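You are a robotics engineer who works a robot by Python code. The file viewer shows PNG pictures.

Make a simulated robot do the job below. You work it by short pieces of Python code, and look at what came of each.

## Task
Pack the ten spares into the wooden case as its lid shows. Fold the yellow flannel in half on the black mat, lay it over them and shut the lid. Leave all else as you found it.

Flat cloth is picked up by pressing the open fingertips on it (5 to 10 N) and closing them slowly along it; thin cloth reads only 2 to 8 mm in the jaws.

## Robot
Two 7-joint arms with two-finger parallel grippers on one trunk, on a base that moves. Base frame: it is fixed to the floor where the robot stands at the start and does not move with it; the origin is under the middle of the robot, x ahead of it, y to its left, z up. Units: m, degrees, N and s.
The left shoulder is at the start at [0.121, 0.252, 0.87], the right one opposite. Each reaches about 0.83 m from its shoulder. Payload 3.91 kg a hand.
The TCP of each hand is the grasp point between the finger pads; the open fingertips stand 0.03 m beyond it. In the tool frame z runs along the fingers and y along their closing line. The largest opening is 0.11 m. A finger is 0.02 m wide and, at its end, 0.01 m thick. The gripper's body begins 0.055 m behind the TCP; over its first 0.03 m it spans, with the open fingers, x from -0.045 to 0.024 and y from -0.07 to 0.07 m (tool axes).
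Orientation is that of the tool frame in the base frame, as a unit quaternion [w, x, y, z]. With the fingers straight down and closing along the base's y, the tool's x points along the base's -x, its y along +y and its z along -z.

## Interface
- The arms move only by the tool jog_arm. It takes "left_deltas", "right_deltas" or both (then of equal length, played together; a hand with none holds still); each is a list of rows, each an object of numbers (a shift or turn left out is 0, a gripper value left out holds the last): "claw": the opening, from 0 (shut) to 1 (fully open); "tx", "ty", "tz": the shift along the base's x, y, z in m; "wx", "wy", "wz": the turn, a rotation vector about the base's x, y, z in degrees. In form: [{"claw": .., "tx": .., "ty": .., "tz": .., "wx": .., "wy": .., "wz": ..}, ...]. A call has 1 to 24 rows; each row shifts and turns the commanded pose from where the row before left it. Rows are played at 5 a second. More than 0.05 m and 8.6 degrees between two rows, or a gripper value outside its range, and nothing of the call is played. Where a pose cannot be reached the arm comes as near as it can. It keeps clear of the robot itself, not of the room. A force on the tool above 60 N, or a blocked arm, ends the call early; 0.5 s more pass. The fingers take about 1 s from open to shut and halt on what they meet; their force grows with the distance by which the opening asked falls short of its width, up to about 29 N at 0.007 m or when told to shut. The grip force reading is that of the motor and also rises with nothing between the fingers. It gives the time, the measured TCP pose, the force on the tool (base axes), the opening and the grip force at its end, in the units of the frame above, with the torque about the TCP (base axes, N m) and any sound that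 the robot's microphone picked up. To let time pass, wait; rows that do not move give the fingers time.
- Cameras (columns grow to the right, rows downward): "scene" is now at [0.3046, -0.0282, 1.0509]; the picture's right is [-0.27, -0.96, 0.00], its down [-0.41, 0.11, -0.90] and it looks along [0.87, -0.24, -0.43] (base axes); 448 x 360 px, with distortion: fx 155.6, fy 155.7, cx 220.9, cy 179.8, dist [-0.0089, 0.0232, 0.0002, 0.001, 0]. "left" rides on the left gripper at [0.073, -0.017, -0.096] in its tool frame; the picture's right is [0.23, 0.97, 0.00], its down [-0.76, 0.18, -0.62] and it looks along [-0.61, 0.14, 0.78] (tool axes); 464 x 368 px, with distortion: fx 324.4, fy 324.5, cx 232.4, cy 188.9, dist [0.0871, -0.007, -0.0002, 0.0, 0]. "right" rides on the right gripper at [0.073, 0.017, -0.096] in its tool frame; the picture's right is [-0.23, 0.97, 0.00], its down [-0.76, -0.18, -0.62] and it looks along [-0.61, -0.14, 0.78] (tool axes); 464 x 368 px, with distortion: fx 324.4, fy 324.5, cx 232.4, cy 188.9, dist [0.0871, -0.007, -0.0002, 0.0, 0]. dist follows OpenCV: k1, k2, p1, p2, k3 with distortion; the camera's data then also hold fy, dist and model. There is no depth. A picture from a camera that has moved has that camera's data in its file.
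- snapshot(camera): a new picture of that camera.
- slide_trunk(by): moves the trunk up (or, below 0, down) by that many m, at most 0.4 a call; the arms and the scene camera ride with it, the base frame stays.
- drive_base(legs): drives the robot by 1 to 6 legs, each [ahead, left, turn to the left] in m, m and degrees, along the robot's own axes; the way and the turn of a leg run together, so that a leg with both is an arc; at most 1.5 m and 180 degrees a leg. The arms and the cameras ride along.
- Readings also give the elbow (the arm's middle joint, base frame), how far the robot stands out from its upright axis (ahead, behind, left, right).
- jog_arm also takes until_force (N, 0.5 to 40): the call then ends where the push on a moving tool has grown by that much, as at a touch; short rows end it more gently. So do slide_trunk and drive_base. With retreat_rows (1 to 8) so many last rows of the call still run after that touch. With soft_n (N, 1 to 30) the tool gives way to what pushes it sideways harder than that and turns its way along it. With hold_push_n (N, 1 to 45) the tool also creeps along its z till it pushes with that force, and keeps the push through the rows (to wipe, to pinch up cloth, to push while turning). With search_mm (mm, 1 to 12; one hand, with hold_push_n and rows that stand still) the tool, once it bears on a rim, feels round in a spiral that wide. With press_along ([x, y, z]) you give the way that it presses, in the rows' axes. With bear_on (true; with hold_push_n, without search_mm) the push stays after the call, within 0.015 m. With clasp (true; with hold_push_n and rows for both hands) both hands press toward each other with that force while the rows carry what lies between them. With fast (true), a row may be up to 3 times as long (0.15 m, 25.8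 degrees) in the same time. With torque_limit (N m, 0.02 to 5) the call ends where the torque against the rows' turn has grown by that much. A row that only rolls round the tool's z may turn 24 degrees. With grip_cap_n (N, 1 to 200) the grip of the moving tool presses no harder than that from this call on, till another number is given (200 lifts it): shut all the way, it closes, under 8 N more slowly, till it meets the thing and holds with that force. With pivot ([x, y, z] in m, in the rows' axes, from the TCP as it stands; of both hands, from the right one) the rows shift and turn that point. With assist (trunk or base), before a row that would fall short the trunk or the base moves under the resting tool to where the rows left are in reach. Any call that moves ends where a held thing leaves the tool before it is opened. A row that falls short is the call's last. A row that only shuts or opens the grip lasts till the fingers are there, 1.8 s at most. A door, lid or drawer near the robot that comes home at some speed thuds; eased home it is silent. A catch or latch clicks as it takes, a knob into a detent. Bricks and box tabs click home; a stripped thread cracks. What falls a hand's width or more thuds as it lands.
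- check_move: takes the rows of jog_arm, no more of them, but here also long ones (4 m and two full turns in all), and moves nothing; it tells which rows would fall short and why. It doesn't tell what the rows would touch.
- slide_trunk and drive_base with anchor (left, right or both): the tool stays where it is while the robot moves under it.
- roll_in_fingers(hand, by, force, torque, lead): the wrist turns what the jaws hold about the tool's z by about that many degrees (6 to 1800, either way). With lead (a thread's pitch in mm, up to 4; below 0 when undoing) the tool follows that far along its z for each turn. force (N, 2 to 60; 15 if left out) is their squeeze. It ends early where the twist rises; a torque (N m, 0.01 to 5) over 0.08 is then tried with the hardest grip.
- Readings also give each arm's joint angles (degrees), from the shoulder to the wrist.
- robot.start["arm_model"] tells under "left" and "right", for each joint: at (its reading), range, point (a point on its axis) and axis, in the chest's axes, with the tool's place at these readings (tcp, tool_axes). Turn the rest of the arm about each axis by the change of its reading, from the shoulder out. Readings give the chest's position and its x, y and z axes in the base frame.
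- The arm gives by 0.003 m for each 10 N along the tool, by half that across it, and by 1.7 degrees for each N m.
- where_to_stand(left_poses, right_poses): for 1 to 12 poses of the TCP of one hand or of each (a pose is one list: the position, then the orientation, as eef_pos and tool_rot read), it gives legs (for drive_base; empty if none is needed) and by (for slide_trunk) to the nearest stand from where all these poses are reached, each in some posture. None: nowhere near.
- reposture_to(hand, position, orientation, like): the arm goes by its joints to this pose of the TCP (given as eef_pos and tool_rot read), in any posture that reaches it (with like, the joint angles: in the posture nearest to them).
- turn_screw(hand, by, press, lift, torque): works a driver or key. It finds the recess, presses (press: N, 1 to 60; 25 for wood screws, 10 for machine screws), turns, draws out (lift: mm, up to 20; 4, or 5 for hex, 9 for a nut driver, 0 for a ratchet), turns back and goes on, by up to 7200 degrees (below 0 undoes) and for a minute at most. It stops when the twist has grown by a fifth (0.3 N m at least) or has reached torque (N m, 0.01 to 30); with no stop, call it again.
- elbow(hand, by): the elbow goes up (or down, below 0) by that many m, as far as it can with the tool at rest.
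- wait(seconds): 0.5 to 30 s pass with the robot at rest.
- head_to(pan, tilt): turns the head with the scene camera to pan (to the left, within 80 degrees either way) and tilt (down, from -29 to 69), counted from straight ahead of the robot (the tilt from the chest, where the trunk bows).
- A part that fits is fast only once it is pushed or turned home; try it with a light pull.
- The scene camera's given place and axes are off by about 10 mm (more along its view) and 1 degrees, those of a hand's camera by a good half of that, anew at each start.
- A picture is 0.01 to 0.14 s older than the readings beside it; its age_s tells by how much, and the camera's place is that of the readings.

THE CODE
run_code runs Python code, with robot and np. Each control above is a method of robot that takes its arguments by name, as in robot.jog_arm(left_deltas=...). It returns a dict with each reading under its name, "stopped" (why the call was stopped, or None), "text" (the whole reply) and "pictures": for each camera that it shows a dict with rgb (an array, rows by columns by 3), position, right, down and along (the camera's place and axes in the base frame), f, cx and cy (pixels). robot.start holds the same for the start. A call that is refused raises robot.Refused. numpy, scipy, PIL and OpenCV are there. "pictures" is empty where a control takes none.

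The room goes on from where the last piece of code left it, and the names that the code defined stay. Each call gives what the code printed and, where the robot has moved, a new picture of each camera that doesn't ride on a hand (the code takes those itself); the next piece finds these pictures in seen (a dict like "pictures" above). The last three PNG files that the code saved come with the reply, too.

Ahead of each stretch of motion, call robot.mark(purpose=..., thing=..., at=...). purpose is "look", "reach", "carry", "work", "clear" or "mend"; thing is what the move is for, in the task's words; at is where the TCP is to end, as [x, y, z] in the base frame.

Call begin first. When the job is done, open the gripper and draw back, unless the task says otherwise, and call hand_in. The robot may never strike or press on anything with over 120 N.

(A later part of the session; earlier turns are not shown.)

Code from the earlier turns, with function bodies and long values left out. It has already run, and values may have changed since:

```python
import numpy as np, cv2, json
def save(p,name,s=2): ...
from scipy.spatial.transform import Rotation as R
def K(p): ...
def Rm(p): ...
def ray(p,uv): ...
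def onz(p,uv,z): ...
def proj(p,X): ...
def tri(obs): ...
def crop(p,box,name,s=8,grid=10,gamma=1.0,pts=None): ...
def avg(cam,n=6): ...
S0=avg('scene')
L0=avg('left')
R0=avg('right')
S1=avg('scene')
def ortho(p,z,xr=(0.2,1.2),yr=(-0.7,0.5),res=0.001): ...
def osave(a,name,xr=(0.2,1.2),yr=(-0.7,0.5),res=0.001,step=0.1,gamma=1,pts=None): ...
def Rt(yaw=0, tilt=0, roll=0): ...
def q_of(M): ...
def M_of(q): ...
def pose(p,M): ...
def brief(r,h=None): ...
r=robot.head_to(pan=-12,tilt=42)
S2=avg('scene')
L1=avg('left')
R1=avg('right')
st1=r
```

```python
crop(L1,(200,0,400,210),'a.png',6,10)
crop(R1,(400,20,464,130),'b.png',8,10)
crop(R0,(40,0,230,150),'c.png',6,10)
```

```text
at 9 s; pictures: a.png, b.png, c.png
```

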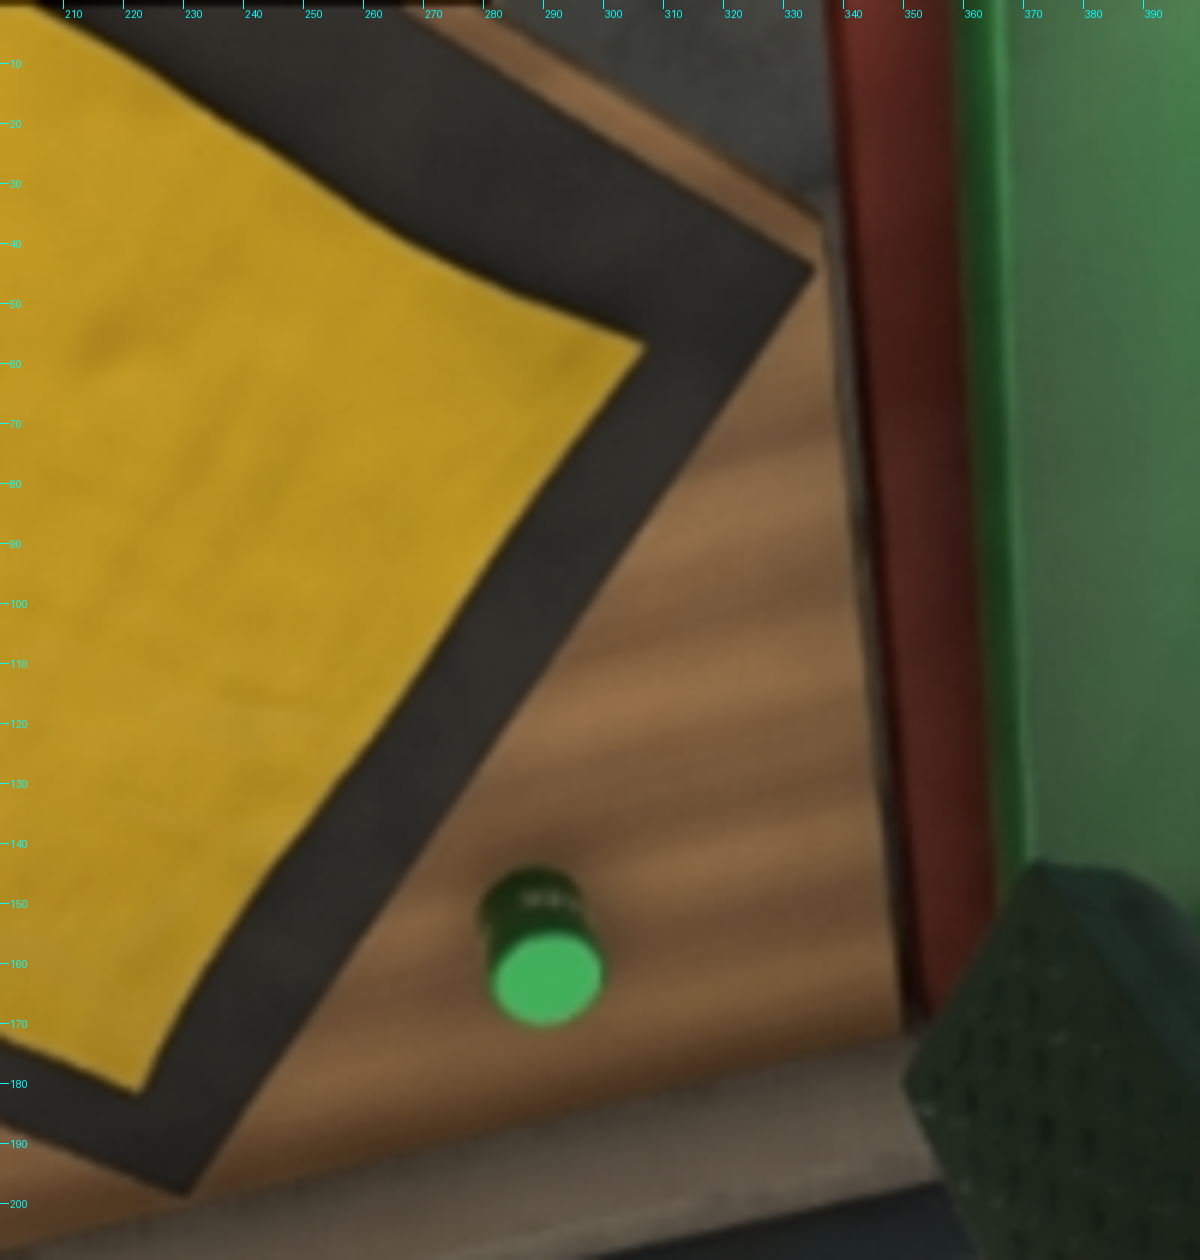

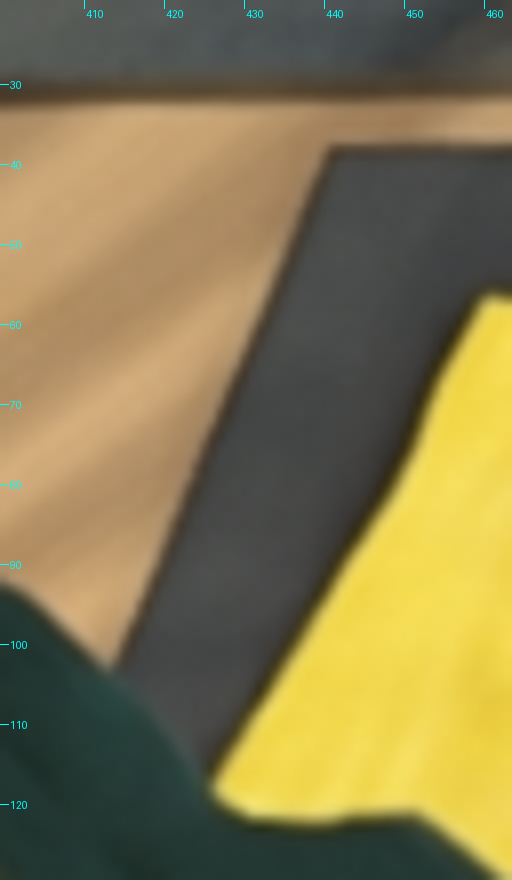

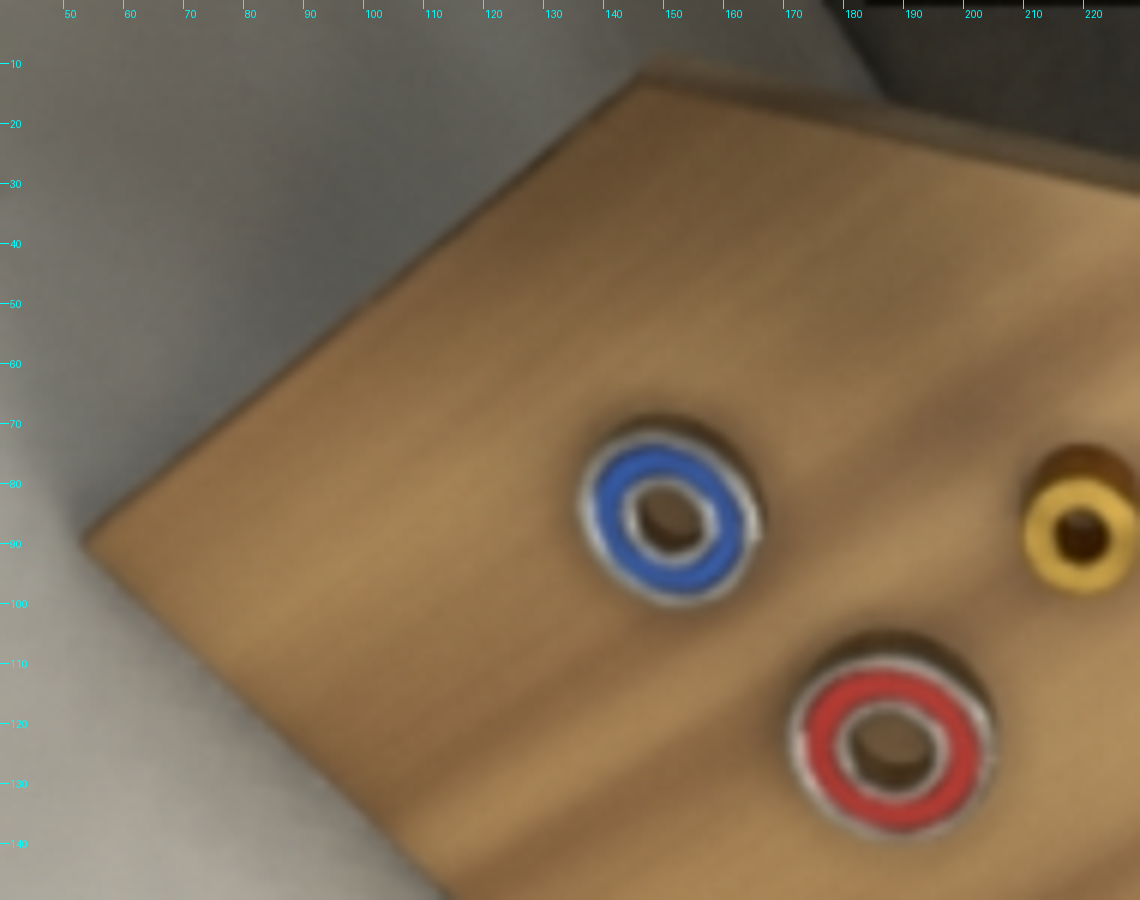

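```python
from scipy.optimize import least_squares
V={'S0':('scene',S0),'S1':('scene',S1),'S2':('scene',S2),'L0':('left',L0),'L1':('left',L1),'R0':('right',R0),'R1':('right',R1)}
OBS={
'reelA':{'S0':(301.6,250.2),'R0':(338.2,121.3),'R1':(270.8,75.7),'S2':(281.7,219.1)},
'bushA':{'S0':(330.8,249.8),'R0':(284.5,123.5),'R1':(237.8,83.5),'S2':(296.4,216.8)},
'reelB':{'S0':(348.9,218.3),'R0':(207.1,180.2),'R1':(196.6,131.8),'S2':(309.6,195.8)},
'redA':{'S0':(391,250.3),'R0':(188,124.3),'R1':(177.3,94.6),'S2':(325.6,212.8)},
'bushB':{'S0':(400.4,273),'R0':(219.7,88.7),'R1':(191.3,67),'S2':(324.8,224.4)},
'blueA':{'R0':(151,86),'R1':(149.7,73.2),'S2':(344.3,222.6)},
'tabR':{'R0':(52.6,89.6),'R1':(93,86.6),'S2':(371.5,218)},
'tabNR':{'R0':(146,13),'R1':(139.5,28.5),'S2':(359.3,244.2)},
'cFRb':{'S0':(307,224.3),'R0':(272.5,174.5),'R1':(241.8,123),'S2':(285.3,201)},
'cFRt':{'S0':(313,201.8),'R0':(277.2,205),'R1':(242.3,138.8),'S2':(289.8,189.3)},
'cFLb':{'S0':(183.2,212.3),'S1':(360.3,240.5),'S2':(206.8,198.6),'L1':(72,28.8)},
'cFLt':{'S0':(181.5,191.3),'S1':(371,216.5),'S2':(205.7,187.2),'L1':(53.5,41.5)},
'matNR':{'S0':(145.3,264.6),'S1':(309.5,271.4),'S2':(198.2,234.6),'R1':(440.6,37.5)},
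'matFL':{'S0':(120,178.4),'S1':(283,173.4),'S2':(142.3,170.4),'L1':(230.6,199.2)},
'matNL':{'S1':(217.5,192.3),'S2':(99.8,231.2),'L1':(335.6,44)},
'flNR':{'S0':(135.3,246.8),'L0':(127.3,46.3),'S1':(299.8,246.2),'S2':(188.3,225.8),'R1':(459.7,56.2)},
'flNL':{'S0':(22.5,232),'L0':(343,203.3),'S1':(229.3,191.5),'S2':(112.6,221.6),'L1':(307.3,57)},
'flFL':{'S0':(120,181),'S1':(284.3,176.2),'S2':(146,173.6),'L1':(222.5,181.8)},
'flFR':{'L0':(15.3,231.5),'S1':(363.7,208.8),'S2':(200.7,175.4),'L1':(84,123.3)},
'tinL':{'S0':(68,187.5),'S1':(250.7,169.3),'S2':(114.2,185.1),'L1':(290.7,162.5)},
'tinF':{'S1':(391.5,191.5),'S2':(206.2,157.2),'L1':(55.7,180.2)},
'redF':{'S0':(191,166.2),'S1':(372.5,184.8),'S2':(196.8,152.4),'L1':(86.5,212.7)},
'lb1':{'S0':(280.2,147.3),'S2':(271.1,144.2),'R1':(262.6,241.9)},
'lk1':{'S0':(262.9,146.6),'S2':(258.4,144),'R1':(289.2,242.4)},
'lg1':{'S0':(245.9,146.1),'S2':(245.6,143.8),'R1':(316,243)},
'ly1':{'S0':(229.5,145.6),'S2':(233.1,143.8),'R1':(343.1,243.8)},
'lidTL':{'S0':(199.5,111.8),'S2':(208.8,118)},'lidTR':{'S0':(301.8,111.6),'S2':(288.5,119)},
'tabTL':{'S0':(238.8,103.7),'S2':(241.2,111.5)},'tabTR':{'S0':(259.2,103.7),'S2':(256.7,112)},
'labBL':{'S0':(204.2,163.4),'S2':(213.2,157.2),'R1':(377.3,219.7),'S1':(419.8,189.8)},'labBR':{'S0':(288.3,167.6),'S2':(275.9,158.2),'R1':(245.8,216.7)},
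'cupB':{'S0':(243.4,187.6),'S2':(244.2,175),'R1':(311,181.3)},'cupF':{'R0':(367.6,232.3),'R1':(316.8,154.7),'S2':(245.2,185.6)},
'pRedF':{'S0':(204.8,190),'R1':(373.5,160.5),'L1':(14,57.7),'S1':(415.5,229.5)},
'pRedB':{'S0':(210.1,180),'R1':(364,187.6),'L1':(9.3,101),'S1':(425.5,218.5)},
'pBlueF':{'S0':(283.7,195.3),'R0':(297.3,230),'R1':(264.8,158.6)},
'pReelF':{'S0':(263,194),'R0':(334.8,235.2),'R1':(291.4,159)},
'pBlueB':{'S0':(279.5,184),'R1':(261.6,185.5)},'pReelB':{'S0':(261.1,183.3),'R1':(287.2,186)},
'pBushF':{'S0':(223.3,191.3),'R1':(345.7,160.2)},'pBushB':{'S0':(226.4,181.2),'R1':(338.2,187)},
}
CAL={c:np.zeros(6) for c in('scene','left','right')}
def corr(p,e,ev=None):
    q=dict(p); M=Rm(p); pos=np.array(p['position'])+M@e[3:]; M=M@R.from_rotvec(e[:3]).as_matrix()
    if ev is not None:
        pos=pos+ev[3:]; M=R.from_rotvec(ev[:3]).as_matrix()@M
    q['position']=pos;q['right'],q['down'],q['along']=M.T; return q
def fproj(p,X):
    M=np.array([p['right'],p['down'],p['along']]).T
    c=(np.atleast_2d(X)-p['position'])@M
    x=c[:,0]/c[:,2];y=c[:,1]/c[:,2];r2=x*x+y*y
    k1,k2,p1,p2,k3=p['dist']; f=1+k1*r2+k2*r2*r2
    return np.c_[p['f']*(x*f+2*p1*x*y+p2*(r2+2*x*x))+p['cx'],p['fy']*(y*f+p1*(r2+2*y*y)+2*p2*x*y)+p['cy']]
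def BA(V,OBS,extra=None,vs=(0.25,0.002),verbose=True):
    names=[k for k in OBS if len(OBS[k])>=2]; vn=list(V); cams=['scene','left','right']
    X0=np.array([tri([(corr(V[v][1],CAL[V[v][0]]),uv) for v,uv in OBS[k].items()])[0] for k in names])
    x0=np.r_[np.concatenate([CAL[c] for c in cams]),np.zeros(6*len(vn)),X0.ravel()]
    by={v:([i for i,k in enumerate(names) if v in OBS[k]],np.array([OBS[k][v] for k in names if v in OBS[k]])) for v in vn}
    d=np.pi/180
    def un(x): return {c:x[6*i:6*i+6] for i,c in enumerate(cams)},{v:x[18+6*i:24+6*i] for i,v in enumerate(vn)},x[18+6*len(vn):].reshape(-1,3)
    def f(x):
        C,E,X=un(x);res=[]
        for v in vn:
            if len(by[v][0]): res.append(((fproj(corr(V[v][1],C[V[v][0]],E[v]),X[by[v][0]])-by[v][1])/0.4).ravel())
        for c in cams:
            s=1 if c=='scene' else .6
            res.append(C[c]/(s*np.array([.8*d,.8*d,.8*d,.006,.006,.009])))
        for v in vn: res.append(E[v]/np.array([vs[0]*d]*3+[vs[1]]*3))
        if extra: res.append(np.array(extra(dict(zip(names,X)),C)))
        return np.concatenate(res)
    s=least_squares(f,x0,x_scale=0.01,loss='soft_l1',f_scale=2.0)
    C,E,X=un(s.x)
    if verbose:
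        print('cost',s.cost,len(s.fun))
        for c in cams: print(c,np.degrees(C[c][:3]),C[c][3:]*1000)
        for v in vn:
            rr=fproj(corr(V[v][1],C[V[v][0]],E[v]),X[by[v][0]])-by[v][1]
            print(v,np.degrees(E[v][:3]).round(2),(E[v][3:]*1000).round(1),'rms',np.sqrt((rr**2).mean()).round(2),[names[by[v][0][i]] for i in np.where(abs(rr).max(1)>1)[0]])
    return C,E,dict(zip(names,X))
def ex(X,C):
    z=[X[k][2] for k in('tabR','tabNR','cFRb','cFLb')]+[X[k][2]-.002 for k in('matNR','matFL','matNL')]
    return (np.array(z)-np.mean(z))/.001
C,E,PT=BA(V,OBS,ex)
U=np.array([np.cos(np.radians(23)),-np.sin(np.radians(23)),0]);W=np.array([-U[1],U[0],0])
for k,x in PT.items(): print(k,x,' uv',round(x@U,4),round(x@W,4))
```

```text
cost 34.06015894682726 347
scene [ 0.8492 -0.2326  0.1787] [ 2.2357 -4.0192  8.5509]
left [0.0101 0.6976 0.1867] [-1.0636  0.8792 14.4038]
right [ 0.3658 -0.1423 -0.268 ] [-0.4657 -1.1663 -6.4304]
S0 [ 0.08 -0.02  0.08] [ 0.2 -0.8  0. ] rms 0.2 []
S1 [ 0.02 -0.1   0.01] [0.2 0.7 1. ] rms 0.27 []
S2 [-0.03  0.03 -0.07] [-0.6  0.2 -0.6] rms 0.17 []
L0 [ 0.07 -0.09  0.05] [0.2 0.3 0.2] rms 0.12 []
L1 [0.1  0.12 0.  ] [ 0.7 -0.6 -1. ] rms 0.17 []
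R0 [-0.06  0.03  0.04] [-0.5 -0.2  0.2] rms 0.09 []
R1 [ 0.02  0.08 -0.01] [-0.2  0.3  0.2] rms 0.12 []
reelA [ 0.4633 -0.2157  0.8303]  uv 0.5108 -0.0175
bushA [ 0.4564 -0.2723  0.8223]  uv 0.5265 -0.0723
reelB [ 0.5091 -0.3785  0.8282]  uv 0.6165 -0.1495
redA [ 0.4353 -0.3808  0.8153]  uv 0.5495 -0.1804
bushB [ 0.4006 -0.3333  0.8224]  uv 0.499 -0.1503
blueA [ 0.385  -0.4059  0.813 ]  uv 0.513 -0.2232
tabR [ 0.3686 -0.5135  0.8063]  uv 0.5399 -0.3286
tabNR [ 0.3213 -0.385   0.8065]  uv 0.4462 -0.2289
cFRb [ 0.5351 -0.2969  0.8071]  uv 0.6086 -0.0643
cFRt [ 0.5351 -0.2968  0.8683]  uv 0.6086 -0.0641
cFLb [ 0.6592 -0.0265  0.807 ]  uv 0.6172 0.2332
cFLt [ 0.6596 -0.0263  0.8672]  uv 0.6174 0.2335
matNR [0.5255 0.0455 0.8074]  uv 0.466 0.2472
matFL [0.9449 0.2011 0.8083]  uv 0.7912 0.5543
matNL [0.6549 0.3308 0.8086]  uv 0.4736 0.5604
flNR [0.566  0.0687 0.8129]  uv 0.4942 0.2844
flNL [0.6708 0.2937 0.8169]  uv 0.5027 0.5325
flFL [0.8958 0.1838 0.8176]  uv 0.7528 0.5192
flFR [ 0.7947 -0.0418  0.8129]  uv 0.7479 0.272
tinL [0.8317 0.2957 0.8405]  uv 0.6501 0.5971
tinF [ 0.8914 -0.0991  0.8396]  uv 0.8593 0.257
redF [ 0.9871 -0.0778  0.8165]  uv 0.9391 0.3141
lb1 [ 0.723  -0.3324  0.943 ]  uv 0.7954 -0.0235
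lk1 [ 0.7434 -0.2849  0.9437]  uv 0.7956 0.0282
lg1 [ 0.765  -0.2376  0.9436]  uv 0.7971 0.0802
ly1 [ 0.7865 -0.1903  0.9436]  uv 0.7983 0.1321
lidTL [ 0.8379 -0.1078  1.0429]  uv 0.8134 0.2282
lidTR [ 0.7154 -0.3795  1.0418]  uv 0.8068 -0.0698
tabTL [ 0.7964 -0.2212  1.0644]  uv 0.8195 0.1075
tabTR [ 0.7719 -0.2745  1.0636]  uv 0.8178 0.0489
labBL [ 0.811  -0.1113  0.8842]  uv 0.79 0.2145
labBR [ 0.7018 -0.3575  0.8818]  uv 0.7857 -0.0549
cupB [ 0.7057 -0.2105  0.8306]  uv 0.7318 0.0819
cupF [ 0.645  -0.183   0.8327]  uv 0.6653 0.0836
pRedF [ 0.6887 -0.0891  0.849 ]  uv 0.6688 0.1871
pRedB [ 0.7483 -0.1158  0.8488]  uv 0.7341 0.1858
pBlueF [ 0.6033 -0.2777  0.8484]  uv 0.6638 -0.0199
pReelF [ 0.6236 -0.2302  0.849 ]  uv 0.6639 0.0317
pBlueB [ 0.6617 -0.3051  0.8498]  uv 0.7283 -0.0223
pReelB [ 0.6844 -0.2576  0.8483]  uv 0.7306 0.0303
pBushF [ 0.6682 -0.1361  0.8479]  uv 0.6683 0.1358
pBushB [ 0.7279 -0.163   0.8478]  uv 0.7337 0.1344
at 9 s; pictures: none, as the robot has not moved
```

```python
CAL=dict(C)
def cv_(v): return corr(V[v][1],CAL[V[v][0]],E.get(v))
def uv_(x): x=np.atleast_2d(x); return np.c_[x@U,x@W,x[:,2]]
ZT=0.807
a=onz(cv_('L1'),[(25,250.5),(100,231),(190,207),(300,181.5),(350,171),(5,232)],ZT);print(a,uv_(a))
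a=onz(cv_('L1'),[(42,190.7)],ZT+.008);print('blueF',a,uv_(a))
a=onz(cv_('R1'),[(93,86.6),(168,148),(238,200)],ZT);print(a,uv_(a))
# wall/floor lines
a=onz(cv_('S2'),[(185,241.5),(155,263),(80,313),(20,355),(248,243.5),(300,291),(368,355)],0);print(a)
a=onz(cv_('R1'),[(176,15),(186.5,26)],0);print(a)
print(tri([(cv_('S2'),(179,143.5)),(cv_('S0'),(173,156.5)),(cv_('S1'),(347.5,166)),(cv_('L1'),(125,245))]))
osave(ortho(cv_('L1'),ZT+.002,(0.55,1.15),(-0.3,0.45),.0006),'a.png',(0.55,1.15),(-0.3,0.45),.0006,0.05)
osave(ortho(cv_('R1'),ZT+.061,(0.45,0.9),(-0.45,0.05),.0005),'b.png',(0.45,0.9),(-0.45,0.05),.0005,0.05)
```

```text
[[ 1.1139 -0.2326  0.807 ]
 [ 1.0475 -0.0664  0.807 ]
 [ 0.9707  0.1217  0.807 ]
 [ 0.8952  0.329   0.807 ]
 [ 0.8666  0.4145  0.807 ]
 [ 1.0576 -0.2528  0.807 ]] [[1.1163 0.2211 0.807 ]
 [0.9902 0.3482 0.807 ]
 [0.846  0.4913 0.807 ]
 [0.6955 0.6527 0.807 ]
 [0.6358 0.7202 0.807 ]
 [1.0723 0.1805 0.807 ]]
blueF [ 0.937 -0.145  0.815] [[0.9191 0.2326 0.815 ]]
[[ 0.3685 -0.5133  0.807 ]
 [ 0.5282 -0.4564  0.807 ]
 [ 0.7121 -0.3789  0.807 ]] [[ 0.5398 -0.3285  0.807 ]
 [ 0.6645 -0.2137  0.807 ]
 [ 0.8035 -0.0705  0.807 ]]
[[ 0.9792  0.1176  0.    ]
 [ 0.8962  0.3657  0.    ]
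 [ 0.7798  0.8     0.    ]
 [ 0.7246  1.0061  0.    ]
 [ 0.7642 -0.3665  0.    ]
 [ 0.3479 -0.5258  0.    ]
 [ 0.0296 -0.6477  0.    ]]
[[ 0.4178 -0.5018  0.    ]
 [ 0.4648 -0.4833  0.    ]]
(array([ 1.0366, -0.0019,  0.8558]), [array([0.8, 0.7]), array([-0.2, -0.3]), array([-0.7, -0.3]), array([-0. ,  1.1])])
at 9 s; pictures: a.png, b.png
```

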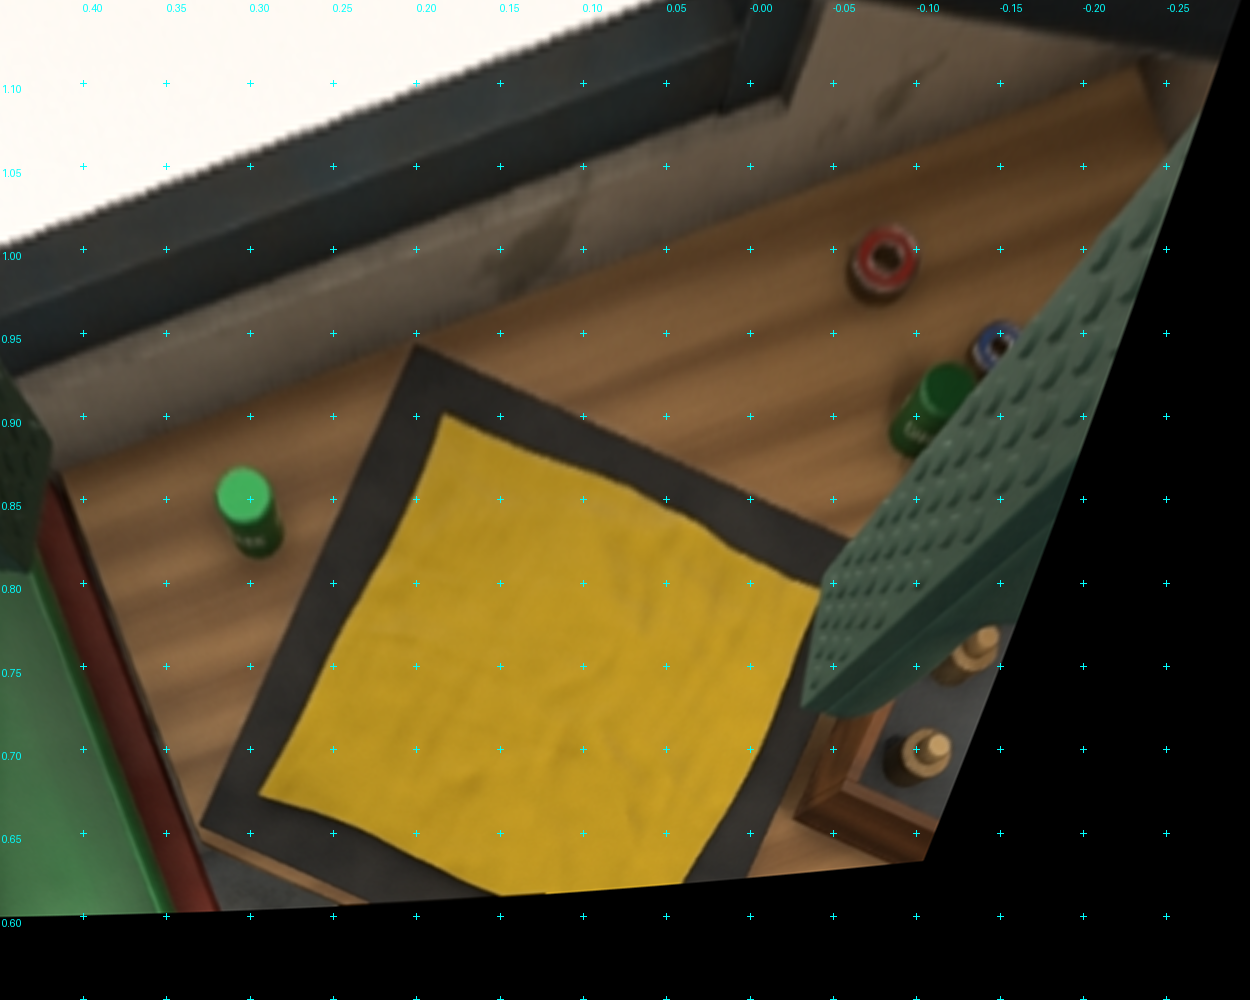

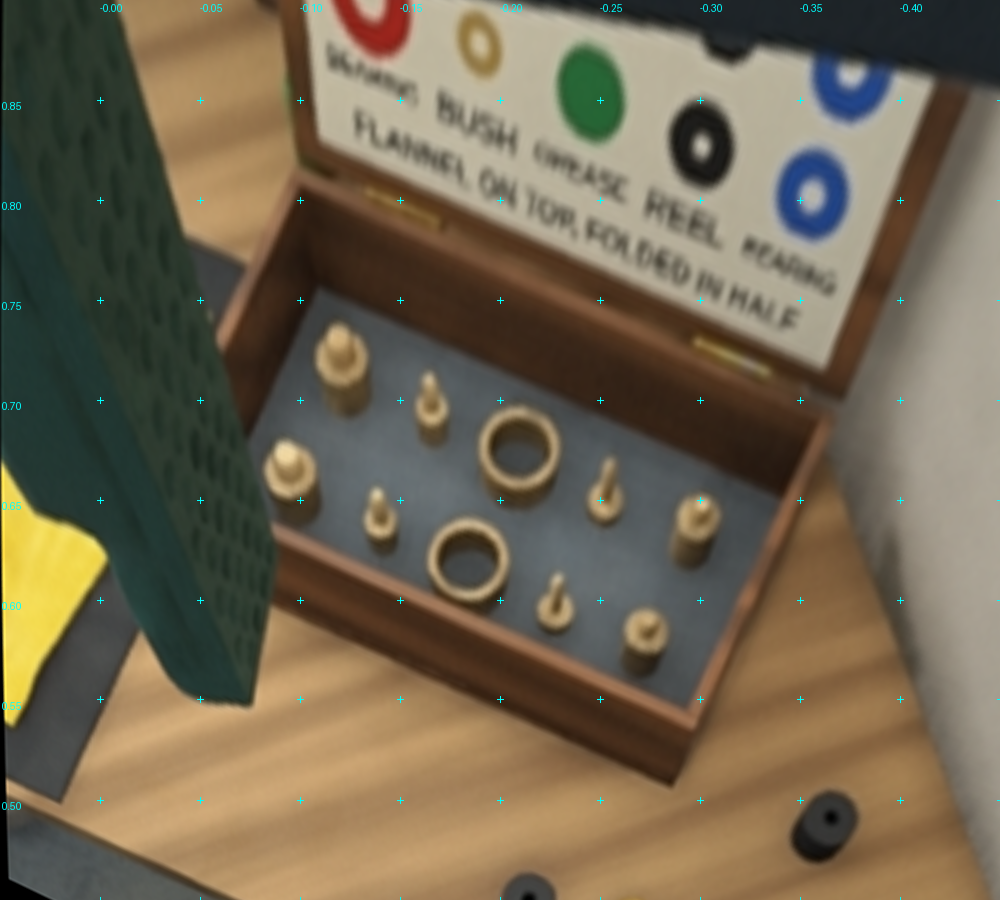

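```python
AM=robot.start['arm_model']
def fk(h,q,cp,cax):
    m=AM[h]; Rr=np.eye(3); t=np.zeros(3); pts=[]
    for i in range(7):
        p=np.array(m['point'][i]);a=np.array(m['axis'][i]);a=a/np.linalg.norm(a)
        pts.append(Rr@p+t)
        Ri=R.from_rotvec(a*np.radians(q[i]-m['at'][i])).as_matrix()
        t=Rr@(p-Ri@p)+t; Rr=Rr@Ri
    tcp=Rr@np.array(m['tcp'])+t; A=Rr@np.array(m['tool_axes']).T
    Cx=np.array(cax).T; cp=np.array(cp)
    return Cx@tcp+cp,Cx@A,np.array(pts)@Cx.T+cp
for h in('left','right'):
    t,A,pts=fk(h,st1[h+'_joint angles'],st1['chest position'],st1['chest axes']);print(t,st1[h+'_eef_pos'],pts[3],st1[h+'_elbow'],np.round(A-M_of(st1[h+'_tool_rot']),3).max())
def chest_at(x,y,hd,ahead=0.054,z=1.101,pitch=30.4):
    Rz=R.from_euler('z',hd,degrees=True).as_matrix()
    return np.array([x,y,0])+Rz@np.array([ahead,0,z]),(Rz@R.from_euler('y',pitch,degrees=True).as_matrix()).T
def ik(h,p,M,ch,q0,w=1e-4):
    rg=np.array(AM[h]['range'])
    q0=np.clip(q0,rg[:,0]+.01,rg[:,1]-.01)
    def f(q):
        t,A,_=fk(h,q,*ch); return np.r_[t-p,0.2*R.from_matrix(A@M.T).as_rotvec(),w*(q-q0)*0.1]
    s=least_squares(f,q0,bounds=(rg[:,0],rg[:,1]),xtol=1e-6,ftol=1e-8)
    return s.x,np.linalg.norm(s.fun[:6]),fk(h,s.x,*ch)[2]
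def tcp_for(tip,M): return np.array(tip)-0.03*M[:,2]
ch=chest_at(0.2765,0.165,-45)
PT['blueF']=np.array([0.937,-0.145,0.815])
for h,items in (('left',[('tinF',-75,25),('blueF',-75,20),('redF',-45,20),('redF',-30,20),('tinL',0,15),('cupB',-45,20),('cupF',-45,15),('pBlueB',-60,20),('pRedB',-60,20)]),
                ('right',[('reelA',-30,10),('bushA',-30,10),('bushB',-30,10),('blueA',-60,10),('redA',-60,10),('reelB',-60,10),('pReelB',-30,10),('pBushB',-23,10),('pBushF',-23,10),('pRedF',20,10),('pRedF',-60,10),('pBlueF',-60,10)])):
    q=np.array(st1[h+'_joint angles'])
    for k,yaw,tl in items:
        M=Rt(yaw,tl);q,e,pts=ik(h,tcp_for(PT[k],M),M,ch,q)
        print(h,k,yaw,tl,q.round(0),round(e,4),'elb',pts[3],'reach',round(np.linalg.norm(pts[5]-pts[1]),3))
r=robot.check_move(left_deltas=[{'tx':0.05,'tz':-0.2}]);print(r['text'],r.keys())
```

```text
[0.5993 0.1832 1.2084] [0.5987, 0.1829, 1.2088] [0.4442 0.4104 1.2562] [0.4439, 0.4101, 1.2559] 0.002
[ 0.338  -0.227   1.2774] [0.3377, -0.2271, 1.2774] [ 0.0665 -0.3262  1.3573] [0.0659, -0.326, 1.3569] 0.002
left tinF -75 25 [118.  51. -96.  96.  80. -59.  18.] 0.0 elb [0.839  0.2953 1.0794] reach 0.475
left blueF -75 20 [116.  37. -95.  71.  87. -62.   5.] 0.0 elb [0.8303 0.2204 1.0659] reach 0.555
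left redF -45 20 [117.  45. -96.  77.  78. -64.  36.] 0.0 elb [0.8375 0.2646 1.0716] reach 0.538
left redF -30 20 [117.  43. -97.  77.  74. -68.  54.] 0.0 elb [0.8363 0.2521 1.073 ] reach 0.538
left tinL 0 15 [116. 110. -95. 141.  69. -79.  78.] 0.0 elb [0.6707 0.583  1.0955] reach 0.272
left cupB -45 20 [116.  19. -94.  95.  66. -81.  79.] 0.0 elb [0.7888 0.1182 1.0642] reach 0.477
left cupF -45 15 [116.  17. -93. 102.  70. -86.  87.] 0.0 elb [0.7826 0.1087 1.0637] reach 0.449
left pBlueB -60 20 [117.   3. -92.  74.  70. -77.  59.] 0.0 elb [0.7324 0.0487 1.0716] reach 0.547
left pRedB -60 20 [117.  40. -93. 113.  68. -77.  62.] 0.0 elb [0.8333 0.2319 1.0749] reach 0.402
right reelA -30 10 [-34. 147.  53. 132.  81. -58.  83.] 0.0 elb [ 0.2258 -0.3698  1.2003] reach 0.314
right bushA -30 10 [-34. 140.  50. 127.  82. -56.  70.] 0.0 elb [ 0.1861 -0.3805  1.1901] reach 0.338
right bushB -30 10 [-30. 125.  44. 128.  82. -57.  55.] 0.0 elb [ 0.0996 -0.383   1.176 ] reach 0.337
right blueA -60 10 [-31. 123.  42. 118.  83. -60.  74.] 0.0 elb [ 0.0897 -0.3836  1.1671] reach 0.383
right redA -60 10 [-34. 133.  46. 115.  85. -59.  80.] 0.0 elb [ 0.1462 -0.3866  1.1764] reach 0.395
right reelB -60 10 [-38. 144.  52. 103.  92. -60.  78.] 0.0 elb [ 0.2141 -0.3792  1.1792] reach 0.445
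right pReelB -30 10 [-65. 147.  90. 103.  75. -66.  56.] 0.0894 elb [ 0.2464 -0.3821  1.0652] reach 0.447
right pBushB -23 10 [-66. 147.  89. 110.  72. -57.  57.] 0.1468 elb [ 0.2459 -0.3816  1.0575] reach 0.415
right pBushF -23 10 [-66. 147.  89. 117.  72. -63.  63.] 0.1172 elb [ 0.2459 -0.3816  1.0576] reach 0.386
right pRedF 20 10 [-66. 147.  88. 118.  77. -54.  21.] 0.1399 elb [ 0.2458 -0.3815  1.057 ] reach 0.383
right pRedF -60 10 [-66. 147.  89. 120.  70. -61. 103.] 0.1672 elb [ 0.2459 -0.3815  1.0573] reach 0.371
right pBlueF -60 10 [-63. 147.  90. 106.  76. -81.  88.] 0.0406 elb [ 0.2468 -0.3824  1.0713] reach 0.435
every row is in reach dict_keys(['stopped', 'text', 'every row is in reach', 'pictures'])
at 9 s; pictures: scene
```

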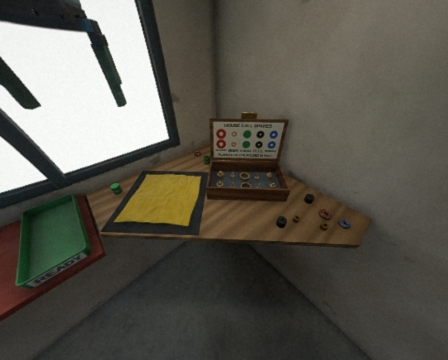

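```python
AX=np.array([0.935,0.354,0]);BX=np.array([-0.354,0.935,0])
# case frame
CY=-24.7; CU=np.array([np.cos(np.radians(CY)),np.sin(np.radians(CY)),0]); CV=np.array([-CU[1],CU[0],0]); C0=(PT['cFRb']+PT['cFLb'])/2; C0[2]=ZT
def cs(x): x=np.atleast_2d(x)-C0; return np.c_[x@CU,x@CV,x[:,2]]
def sc(u,v,z): return C0+u*CU+v*CV+np.array([0,0,z])
for k in PT: 
    if k[0] in 'plct' and k[:3]!='tab' or k in('tabTL','tabTR','blueF','redF','flNR','flNL','flFR','flFL'): print(k,cs(PT[k])[0])
def boxd(P,lo,hi):
    d=np.maximum(np.array(lo)-P,P-np.array(hi)); return np.linalg.norm(np.maximum(d,0),axis=1)+np.minimum(d.max(1),0)
LEAN=8.5
def envd(P,lid=True):
    P=np.atleast_2d(P);c=cs(P);D={}
    D['w1']=0.955-P@AX; D['w2']=P@BX+0.612
    D['tab']=boxd(uv_(P),[0.445,-0.4,0.78],[1.2,0.8,0.81])
    D['shelf']=boxd(np.c_[P@AX,P@BX,P[:,2]],[0.60,0.07,0.78],[1.0,1.0,0.865])
    D['case']=boxd(c,[0,-.149,0],[.174,.149,.061])
    if lid:
        l=c-np.array([.174,0,.061]);s,co=np.sin(np.radians(LEAN)),np.cos(np.radians(LEAN))
        D['lid']=boxd(np.c_[l[:,0]*co-l[:,2]*s,l[:,1],l[:,0]*s+l[:,2]*co],[-.002,-.149,0],[.012,.149,.178])
        D['ltab']=boxd(np.c_[l[:,0]*co-l[:,2]*s,l[:,1],l[:,0]*s+l[:,2]*co],[-.002,-.03,0.17],[.012,.03,.202])
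    return D
def hand_pts(h):
    P=[];r=[]
    for z,xs,y in((-.055,(-.045,.024),.07),(-.085,(-.045,.03),.07),(-.105,(-.045,.03),.07)):
        for x in np.linspace(*xs,3):
            for yy in np.linspace(-y,y,5): P.append((x,yy,z));r.append(0)
    s=-1 if h=='left' else 1
    P+=[(.08,s*.018,-.108),(0,0,-.14),(0,0,-.19)];r+=[.033,.05,.058]
    return np.array(P),np.array(r)
def clear(h,tcp,M,pts=None,lid=True):
    P,r=hand_pts(h);P=P@M.T+tcp;lab=['hand']*len(P)
    if pts is not None:
        for a,b,ra,rb,n in((pts[1],pts[3],.065,.08,'upper'),(pts[3],pts[5],.08,.055,'fore')):
            t=np.linspace(0,1,6);P=np.r_[P,a+(b-a)*t[:,None]];r=np.r_[r,ra+(rb-ra)*t];lab+=[n]*6
    D=envd(P,lid);out={}
    for part in dict.fromkeys(lab):
        m=np.array(lab)==part
        k=min(D,key=lambda k:(D[k]-r)[m].min());out[part]=(k,round(float((D[k]-r)[m].min()),3))
    return out
def ik_e(h,p,M,ch,q0,ez):
    rg=np.array(AM[h]['range'])
    def f(q):
        t,A,pts=fk(h,q,*ch); return np.r_[t-p,0.2*R.from_matrix(A@M.T).as_rotvec(),0.02*(pts[3][2]-ez)]
    s=least_squares(f,q0,bounds=(rg[:,0],rg[:,1]),xtol=1e-6,ftol=1e-8)
    return s.x,np.linalg.norm(s.fun[:6]),fk(h,s.x,*ch)[2]
ITEMS=(('left',[('tinF',-70,28),('blueF',-60,20),('redF',-35,20),('tinL',0,15),('cupB',-25,15),('cupF',-25,15),('pBlueB',-50,15),('pRedB',-50,15)]),
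       ('right',[('reelA',-30,10),('bushB',-30,10),('blueA',-55,10),('redA',-55,10),('reelB',-55,15),('pReelB',-25,10),('pBushB',-25,10),('pBushF',-25,10),('pRedF',15,10),('pBlueF',-55,10)]))
def evalst(u,v,hd,ez=1.0,**kw):
    b=u*U+v*W;ch=chest_at(b[0],b[1],hd,**kw);print('stand',b,hd)
    for h,items in ITEMS:
        for k,yaw,tl in items:
            q=np.array([75,35,-70,90,60,-70,30.]) if h=='left' else np.array([75,35,70,90,120,-70,30.])
            if h=='right': q=np.array([75,35,70,90,-60,-70,-30.])
            M=Rt(yaw,tl);p=tcp_for(PT[k],M);q,e,pts=ik_e(h,p,M,ch,q,ez)
            print(h,k,q.round(0),round(e,4),'elb',pts[3].round(2),'reach',round(np.linalg.norm(pts[5]-pts[1]),2),clear(h,p,M,pts))
evalst(0.2,0.19,-40)
```

```text
cFRb [ 0.0001 -0.1488  0.0001]
cFRt [ 0.0001 -0.1486  0.0613]
cFLb [-0.0001  0.1488  0.    ]
cFLt [0.0001 0.1491 0.0602]
flNR [-0.1246  0.1963  0.0059]
flNL [-0.1235  0.4445  0.0099]
flFL [0.1269 0.4387 0.0106]
flFR [0.1294 0.1915 0.0059]
tinL [0.022  0.5136 0.0335]
tinF [0.2412 0.1798 0.0326]
redF [0.3192 0.2392 0.0095]
lb1 [ 0.1856 -0.1025  0.136 ]
lk1 [ 0.1843 -0.0508  0.1367]
lg1 [0.1842 0.0012 0.1366]
ly1 [0.184  0.0531 0.1366]
lidTL [0.1962 0.1496 0.2359]
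lidTR [ 0.1984 -0.1484  0.2348]
tabTL [0.2059 0.0292 0.2574]
tabTR [ 0.2058 -0.0294  0.2566]
labBL [0.1732 0.1352 0.0772]
labBR [ 0.1768 -0.1341  0.0748]
cupB [0.1189 0.001  0.0236]
cupF [0.0524 0.0006 0.0257]
pRedF [0.0529 0.1042 0.042 ]
pRedB [0.1181 0.1049 0.0418]
pBlueF [ 0.054  -0.1028  0.0414]
pReelF [ 0.0526 -0.0512  0.042 ]
pBlueB [ 0.1185 -0.1032  0.0428]
pReelB [ 0.1193 -0.0507  0.0413]
pBushF [0.0538 0.0529 0.0409]
pBushB [0.1192 0.0535 0.0408]
blueF [0.3017 0.1572 0.008 ]
stand [0.2583 0.0967 0.    ] -40
left tinF [ 93.  52. -63. 100.  68. -71.  14.] 0.0 elb [0.79 0.3  1.  ] reach 0.46 {'hand': ('lid', -0.005), 'upper': ('w1', 0.029), 'fore': ('w1', 0.029)}
left blueF [ 99.  37. -66.  77.  66. -77.  16.] 0.0 elb [0.79 0.21 1.  ] reach 0.54 {'hand': ('lid', 0.002), 'upper': ('w1', 0.058), 'fore': ('lid', 0.005)}
left redF [ 97.  43. -64.  78.  60. -80.  36.] 0.0 elb [0.8  0.24 1.  ] reach 0.53 {'hand': ('w1', -0.006), 'upper': ('w1', 0.044), 'fore': ('w1', 0.044)}
left tinL [ 156.  118. -122.  134.   66.  -93.   58.] 0.0 elb [0.6  0.54 1.  ] reach 0.31 {'hand': ('w1', 0.028), 'upper': ('shelf', 0.055), 'fore': ('shelf', 0.055)}
left cupB [ 103.   18.  -77.   97.   59. -100.   89.] 0.0 elb [0.76 0.1  1.  ] reach 0.47 {'hand': ('case', 0.038), 'upper': ('tab', 0.11), 'fore': ('lid', 0.075)}
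left cupF [ 103.   17.  -80.  109.   61. -103.  101.] 0.0 elb [0.76 0.1  1.  ] reach 0.42 {'hand': ('case', 0.041), 'upper': ('tab', 0.11), 'fore': ('case', 0.084)}
left pBlueB [103.   3. -71.  80.  56. -96.  60.] 0.0 elb [0.71 0.03 1.  ] reach 0.53 {'hand': ('lid', 0.015), 'upper': ('case', 0.07), 'fore': ('case', 0.07)}
left pRedB [ 99.  39. -70. 115.  64. -95.  60.] 0.0 elb [0.8  0.22 1.  ] reach 0.4 {'hand': ('lid', 0.018), 'upper': ('w1', 0.054), 'fore': ('w1', 0.054)}
right reelA [ 158.  -23.  147.  144.  -79.  -72. -121.] 0.1611 elb [ 0.43 -0.22  1.26] reach 0.26 {'hand': ('case', 0.083), 'upper': ('w2', 0.173), 'fore': ('w2', 0.128)}
right bushB [ 160.  -23.  147.  137.  -81.  -55. -112.] 0.0644 elb [ 0.42 -0.22  1.27] reach 0.29 {'hand': ('case', 0.087), 'upper': ('w2', 0.178), 'fore': ('w2', 0.092)}
right blueA [158. -23. 147. 129. -85. -43. -80.] 0.0283 elb [ 0.43 -0.22  1.26] reach 0.33 {'hand': ('w2', 0.05), 'upper': ('w2', 0.173), 'fore': ('w2', 0.057)}
right redA [157. -23. 147. 123. -91. -49. -71.] 0.0642 elb [ 0.43 -0.23  1.26] reach 0.36 {'hand': ('w2', 0.056), 'upper': ('w2', 0.169), 'fore': ('w2', 0.031)}
right reelB [  51.  -23.    2.  120.  -32. -115.   -3.] 0.0276 elb [ 0.34 -0.13  0.81] reach 0.37 {'hand': ('case', 0.036), 'upper': ('tab', 0.003), 'fore': ('tab', -0.012)}
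right pReelB [  69.  -23.  -18.   87.   -9. -115.    7.] 0.0264 elb [ 0.4  -0.17  0.87] reach 0.51 {'hand': ('lid', 0.033), 'upper': ('tab', -0.018), 'fore': ('tab', -0.018)}
right pBushB [103.  -6. -71.  76.  58. -99.  59.] 0.0 elb [ 0.43 -0.3   1.  ] reach 0.54 {'hand': ('lid', 0.033), 'upper': ('case', 0.087), 'fore': ('lid', 0.064)}
right pBushF [ 116.  -23.  147.    2. -127. -100.    6.] 0.1827 elb [ 0.46 -0.25  1.04] reach 0.64 {'hand': ('case', 0.059), 'upper': ('case', 0.112), 'fore': ('lid', -0.046)}
right pRedF [103.  -5. -76.  88.  66. -96.  32.] 0.0 elb [ 0.43 -0.3   1.  ] reach 0.5 {'hand': ('case', 0.061), 'upper': ('case', 0.089), 'fore': ('case', 0.086)}
right pBlueF [  54.  -23.  -17.  109.  -25. -115.   22.] 0.0528 elb [ 0.35 -0.13  0.82] reach 0.42 {'hand': ('case', 0.06), 'upper': ('tab', -0.008), 'fore': ('tab', -0.015)}
at 9 s; pictures: none, as the robot has not moved
```

```python
ITEMS=(('left',[('tinF',-60,35),('tinF',-45,35),('tinF',-90,25),('blueF',-70,20),('blueF',-80,15),('redF',-50,20),('redF',-20,25),('tinL',0,15),('tinL',-60,5),('cupB',-25,15),('pBlueB',-50,20),('pRedB',-60,20)]),
       ('right',[('reelA',-30,5),('bushB',-30,5),('blueA',-55,5),('redA',-55,5),('reelB',-55,10),('pReelB',-25,10),('pBushB',-25,10),('pBushF',-25,10),('pRedF',15,10),('pBlueF',-55,10)]))
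def evalst(u,v,hd,ez=1.0,**kw):
    b=u*U+v*W;ch=chest_at(b[0],b[1],hd,**kw);print('stand',b,hd)
    for h,items in ITEMS:
        for k,yaw,tl in items:
            q=np.array([85,35,-65,100,60,-80,30.])
            M=Rt(yaw,tl);p=tcp_for(PT[k]-[0,0,0.005],M);q,e,pts=ik_e(h,p,M,ch,q,ez)
            print(h[0],k,yaw,tl,q.round(0),round(e,3),'elb',pts[3].round(2),round(np.linalg.norm(pts[5]-pts[1]),2),clear(h,p,M,pts))
evalst(0.17,0.19,-38)
```

```text
stand [0.2307 0.1085 0.    ] -38
l tinF -60 35 [ 95.  49. -68.  97.  60. -62.  26.] 0.0 elb [0.76 0.31 1.  ] 0.47 {'hand': ('lid', -0.004), 'upper': ('w1', 0.054), 'fore': ('w1', 0.054)}
l tinF -45 35 [ 97.  47. -71. 100.  50. -69.  47.] 0.0 elb [0.76 0.3  1.  ] 0.46 {'hand': ('lid', -0.005), 'upper': ('w1', 0.058), 'fore': ('lid', 0.047)}
l tinF -90 25 [ 97.  43. -62.  81.  80. -75. -20.] 0.0 elb [0.76 0.27 1.  ] 0.53 {'hand': ('lid', 0.002), 'upper': ('w1', 0.065), 'fore': ('lid', 0.06)}
l blueF -70 20 [101.  29. -63.  61.  69. -75.  -5.] 0.0 elb [0.76 0.19 1.  ] 0.58 {'hand': ('lid', 0.013), 'upper': ('w1', 0.101), 'fore': ('lid', 0.018)}
l blueF -80 15 [101.  23. -57.  51.  65. -83. -21.] 0.0 elb [0.75 0.16 1.  ] 0.6 {'hand': ('lid', 0.023), 'upper': ('tab', 0.11), 'fore': ('lid', 0.026)}
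l redF -50 20 [ 99.  36. -61.  63.  64. -76.  10.] 0.0 elb [0.76 0.23 1.  ] 0.58 {'hand': ('w1', -0.011), 'upper': ('w1', 0.08), 'fore': ('w1', 0.029)}
l redF -20 25 [100.  35. -67.  70.  52. -77.  50.] 0.0 elb [0.76 0.23 1.  ] 0.56 {'hand': ('w1', 0.01), 'upper': ('w1', 0.081), 'fore': ('lid', 0.03)}
l tinL 0 15 [ 170.  111. -136.  128.   65.  -93.   59.] 0.0 elb [0.6  0.54 1.  ] 0.34 {'hand': ('w1', 0.028), 'upper': ('shelf', 0.055), 'fore': ('shelf', 0.055)}
l tinL -60 5 [ 170.  107. -136.  117.   80.  -93.   -7.] 0.0 elb [0.62 0.54 1.02] 0.38 {'hand': ('w1', -0.002), 'upper': ('shelf', 0.074), 'fore': ('w1', 0.021)}
l cupB -25 15 [103.  14. -76.  89.  58. -97.  82.] 0.0 elb [0.73 0.11 1.  ] 0.5 {'hand': ('case', 0.033), 'upper': ('tab', 0.11), 'fore': ('lid', 0.079)}
l pBlueB -50 20 [103.   1. -73.  76.  52. -91.  56.] 0.0 elb [0.68 0.05 1.  ] 0.54 {'hand': ('lid', 0.022), 'upper': ('case', 0.074), 'fore': ('case', 0.068)}
l pRedB -60 20 [ 99.  39. -71. 110.  62. -87.  45.] 0.0 elb [0.76 0.25 1.  ] 0.42 {'hand': ('lid', 0.014), 'upper': ('w1', 0.073), 'fore': ('w1', 0.073)}
r reelA -30 5 [101.  35. -79. 130.  72. -99.  83.] 0.0 elb [ 0.24 -0.44  1.  ] 0.33 {'hand': ('case', 0.072), 'upper': ('w2', 0.039), 'fore': ('w2', 0.039)}
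r bushB -30 5 [ 90.  58. -66. 131.  72. -96.  60.] 0.0 elb [ 0.11 -0.45  1.  ] 0.32 {'hand': ('case', 0.077), 'upper': ('w2', 0.069), 'fore': ('w2', 0.069)}
r blueA -55 5 [ 84.  63. -59. 123.  71. -95.  71.] 0.0 elb [ 0.07 -0.45  1.  ] 0.36 {'hand': ('w2', 0.043), 'upper': ('w2', 0.086), 'fore': ('w2', 0.06)}
r redA -55 5 [ 93.  54. -68. 119.  71. -96.  77.] 0.0 elb [ 0.13 -0.46  1.  ] 0.38 {'hand': ('w2', 0.048), 'upper': ('w2', 0.06), 'fore': ('w2', 0.06)}
r reelB -55 10 [ 98.  43. -70. 110.  66. -97.  78.] 0.0 elb [ 0.2  -0.45  1.  ] 0.42 {'hand': ('w2', 0.032), 'upper': ('w2', 0.042), 'fore': ('w2', 0.042)}
r pReelB -25 10 [103.   9. -70.  80.  61. -97.  50.] 0.0 elb [ 0.37 -0.35  1.  ] 0.53 {'hand': ('lid', 0.032), 'upper': ('w2', 0.072), 'fore': ('lid', 0.063)}
r pBushB -25 10 [102.  -6. -69.  69.  56. -98.  54.] 0.0 elb [ 0.42 -0.28  1.  ] 0.56 {'hand': ('lid', 0.032), 'upper': ('case', 0.096), 'fore': ('lid', 0.063)}
r pBushF -25 10 [103.   1. -76.  88.  62. -99.  68.] 0.0 elb [ 0.4  -0.31  1.  ] 0.5 {'hand': ('case', 0.054), 'upper': ('w2', 0.099), 'fore': ('case', 0.096)}
r pRedF 15 10 [103.  -4. -75.  82.  65. -94.  28.] 0.0 elb [ 0.41 -0.29  1.  ] 0.52 {'hand': ('case', 0.056), 'upper': ('case', 0.099), 'fore': ('case', 0.093)}
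r pBlueF -55 10 [ 102.   21.  -72.   98.   64. -103.   88.] 0.0 elb [ 0.32 -0.4   1.  ] 0.46 {'hand': ('case', 0.055), 'upper': ('w2', 0.049), 'fore': ('w2', 0.049)}
at 9 s; pictures: none, as the robot has not moved
```

```python
def best(h,k,ch,yaws,tilts,ez=1.0,n=5,dz=-0.005):
    res=[]
    for yaw in yaws:
        for tl in tilts:
            M=Rt(yaw,tl);p=tcp_for(PT[k]+[0,0,dz],M)
            c=clear(h,p,M)['hand'][1]
            res.append((c,yaw,tl))
    res.sort(reverse=True);out=[]
    for c,yaw,tl in res[:25]:
        M=Rt(yaw,tl);p=tcp_for(PT[k]+[0,0,dz],M)
        q,e,pts=ik_e(h,p,M,ch,np.array([85,35,-65,100,60,-80,30.]),ez);cl=clear(h,p,M,pts)
        if e<.002: out.append((min(v[1] for v in cl.values()),yaw,tl,q.round(0),cl))
    out.sort(key=lambda a:-a[0])
    for o in out[:n]: print(k,*o)
b=0.18*U+0.2*W;ch=chest_at(b[0],b[1],-38)
best('left','tinF',ch,range(-130,-30,10),range(15,56,5),dz=-.015)
best('left','blueF',ch,range(-130,30,10),range(0,31,5))
best('left','redF',ch,range(-100,40,10),range(0,36,5))
best('left','tinL',ch,range(-40,40,10),range(0,26,5),dz=-.015,ez=1.08)
```

```text
tinF 0.027 -110 30 [ 98.  42. -64.  74.  92. -73. -47.] {'hand': ('w1', 0.027), 'upper': ('w1', 0.052), 'fore': ('w1', 0.03)}
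tinF 0.027 -120 25 [ 99.  37. -62.  68.  89. -83. -57.] {'hand': ('w1', 0.027), 'upper': ('w1', 0.064), 'fore': ('w1', 0.03)}
tinF 0.026 -100 40 [ 96.  49. -68.  82.  98. -57. -39.] {'hand': ('w1', 0.026), 'upper': ('w1', 0.041), 'fore': ('w1', 0.029)}
tinF 0.026 -100 35 [ 96.  47. -67.  81.  93. -63. -36.] {'hand': ('lid', 0.026), 'upper': ('w1', 0.044), 'fore': ('w1', 0.037)}
tinF 0.026 -130 20 [100.  32. -59.  63.  84. -90. -67.] {'hand': ('w1', 0.026), 'upper': ('w1', 0.076), 'fore': ('w1', 0.036)}
blueF 0.034 -100 15 [101.  20. -53.  47.  66. -86. -44.] {'hand': ('lid', 0.034), 'upper': ('tab', 0.11), 'fore': ('lid', 0.034)}
blueF 0.034 -110 15 [100.  17. -45.  41.  61. -90. -58.] {'hand': ('lid', 0.034), 'upper': ('tab', 0.11), 'fore': ('lid', 0.034)}
blueF 0.032 -90 25 [100.  31. -64.  60.  79. -72. -29.] {'hand': ('lid', 0.032), 'upper': ('w1', 0.081), 'fore': ('w1', 0.042)}
blueF 0.032 -100 20 [101.  24. -58.  50.  74. -81. -43.] {'hand': ('w1', 0.032), 'upper': ('w1', 0.101), 'fore': ('w1', 0.037)}
blueF 0.029 -90 20 [101.  27. -61.  56.  74. -78. -29.] {'hand': ('lid', 0.029), 'upper': ('w1', 0.093), 'fore': ('lid', 0.043)}
redF 0.029 20 10 [101.  18. -48.  44.  41. -96.  72.] {'hand': ('w1', 0.029), 'upper': ('tab', 0.11), 'fore': ('lid', 0.033)}
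redF 0.023 20 15 [101.  21. -56.  50.  44. -94.  78.] {'hand': ('lid', 0.023), 'upper': ('tab', 0.11), 'fore': ('lid', 0.023)}
redF 0.022 -20 35 [ 99.  40. -74.  82.  43. -72.  63.] {'hand': ('lid', 0.022), 'upper': ('w1', 0.057), 'fore': ('lid', 0.025)}
redF 0.021 20 5 [100.  13. -31.  37.  30. -98.  64.] {'hand': ('w1', 0.021), 'upper': ('tab', 0.11), 'fore': ('w1', 0.024)}
redF 0.019 30 10 [100.  15. -42.  40.  35. -98.  79.] {'hand': ('w1', 0.019), 'upper': ('tab', 0.11), 'fore': ('lid', 0.028)}
tinL 0.042 30 20 [ 127.   97. -108.  132.   62.  -87.  105.] {'hand': ('shelf', 0.042), 'upper': ('w1', 0.076), 'fore': ('w1', 0.076)}
tinL 0.042 20 10 [ 127.   99. -105.  126.   74.  -83.   86.] {'hand': ('w1', 0.042), 'upper': ('w1', 0.083), 'fore': ('w1', 0.056)}
tinL 0.04 30 15 [ 127.   98. -107.  129.   68.  -85.  101.] {'hand': ('w1', 0.04), 'upper': ('w1', 0.078), 'fore': ('w1', 0.074)}
tinL 0.04 20 15 [ 126.  100. -106.  130.   68.  -83.   90.] {'hand': ('shelf', 0.04), 'upper': ('w1', 0.084), 'fore': ('w1', 0.075)}
tinL 0.039 30 25 [ 126.   97. -109.  134.   56.  -89.  109.] {'hand': ('shelf', 0.039), 'upper': ('w1', 0.073), 'fore': ('w1', 0.073)}
at 9 s; pictures: none, as the robot has not moved
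```

```python
robot.mark(purpose='reach',thing='the spares behind the wooden case',at=[0.758,-0.104,1.208])
r=robot.drive_base(legs=[[0.195,0.063,-27.8]]); brief(r)
r=robot.head_to(pan=18,tilt=48); st=r
S3=avg('scene'); crop(S3,(0,0,448,360),'a.png',3,20,gamma=.7)
L2=avg('left');R2=avg('right');save(L2,'b.png');save(R2,'c.png'); print(r['stands out'])
```

```text
t 10.7 stopped None base [0.2423, 0.1146, -38.2] chest [0.285, 0.0793, 1.1012] 
  left [0.7549, -0.1109, 1.2085] [0.001, 0.329, 0.944, -0.003] F [-0.4, 0.3, -0.3] T [-0.05, -0.06, 0.01] open 0.1102 0.1 
    q [150.8, 20.3, -84.4, 65.5, 111.1, -115.2, 51.5] elb [0.7257, 0.1631, 1.257]
  right [0.3304, -0.3472, 1.2775] [0.001, 0.331, 0.944, -0.001] F [-0.1, -0.1, 0.4] T [0.01, -0.02, 0.0] open 0.1102 0.0 
    q [28.4, 140.2, 37.4, 95.9, 146.3, -106.1, 33.8] elb [0.0441, -0.305, 1.3572]
[0.6, 0.3, 0.41, 0.53]
at 12 s; pictures: scene, a.png, b.png, c.png
```

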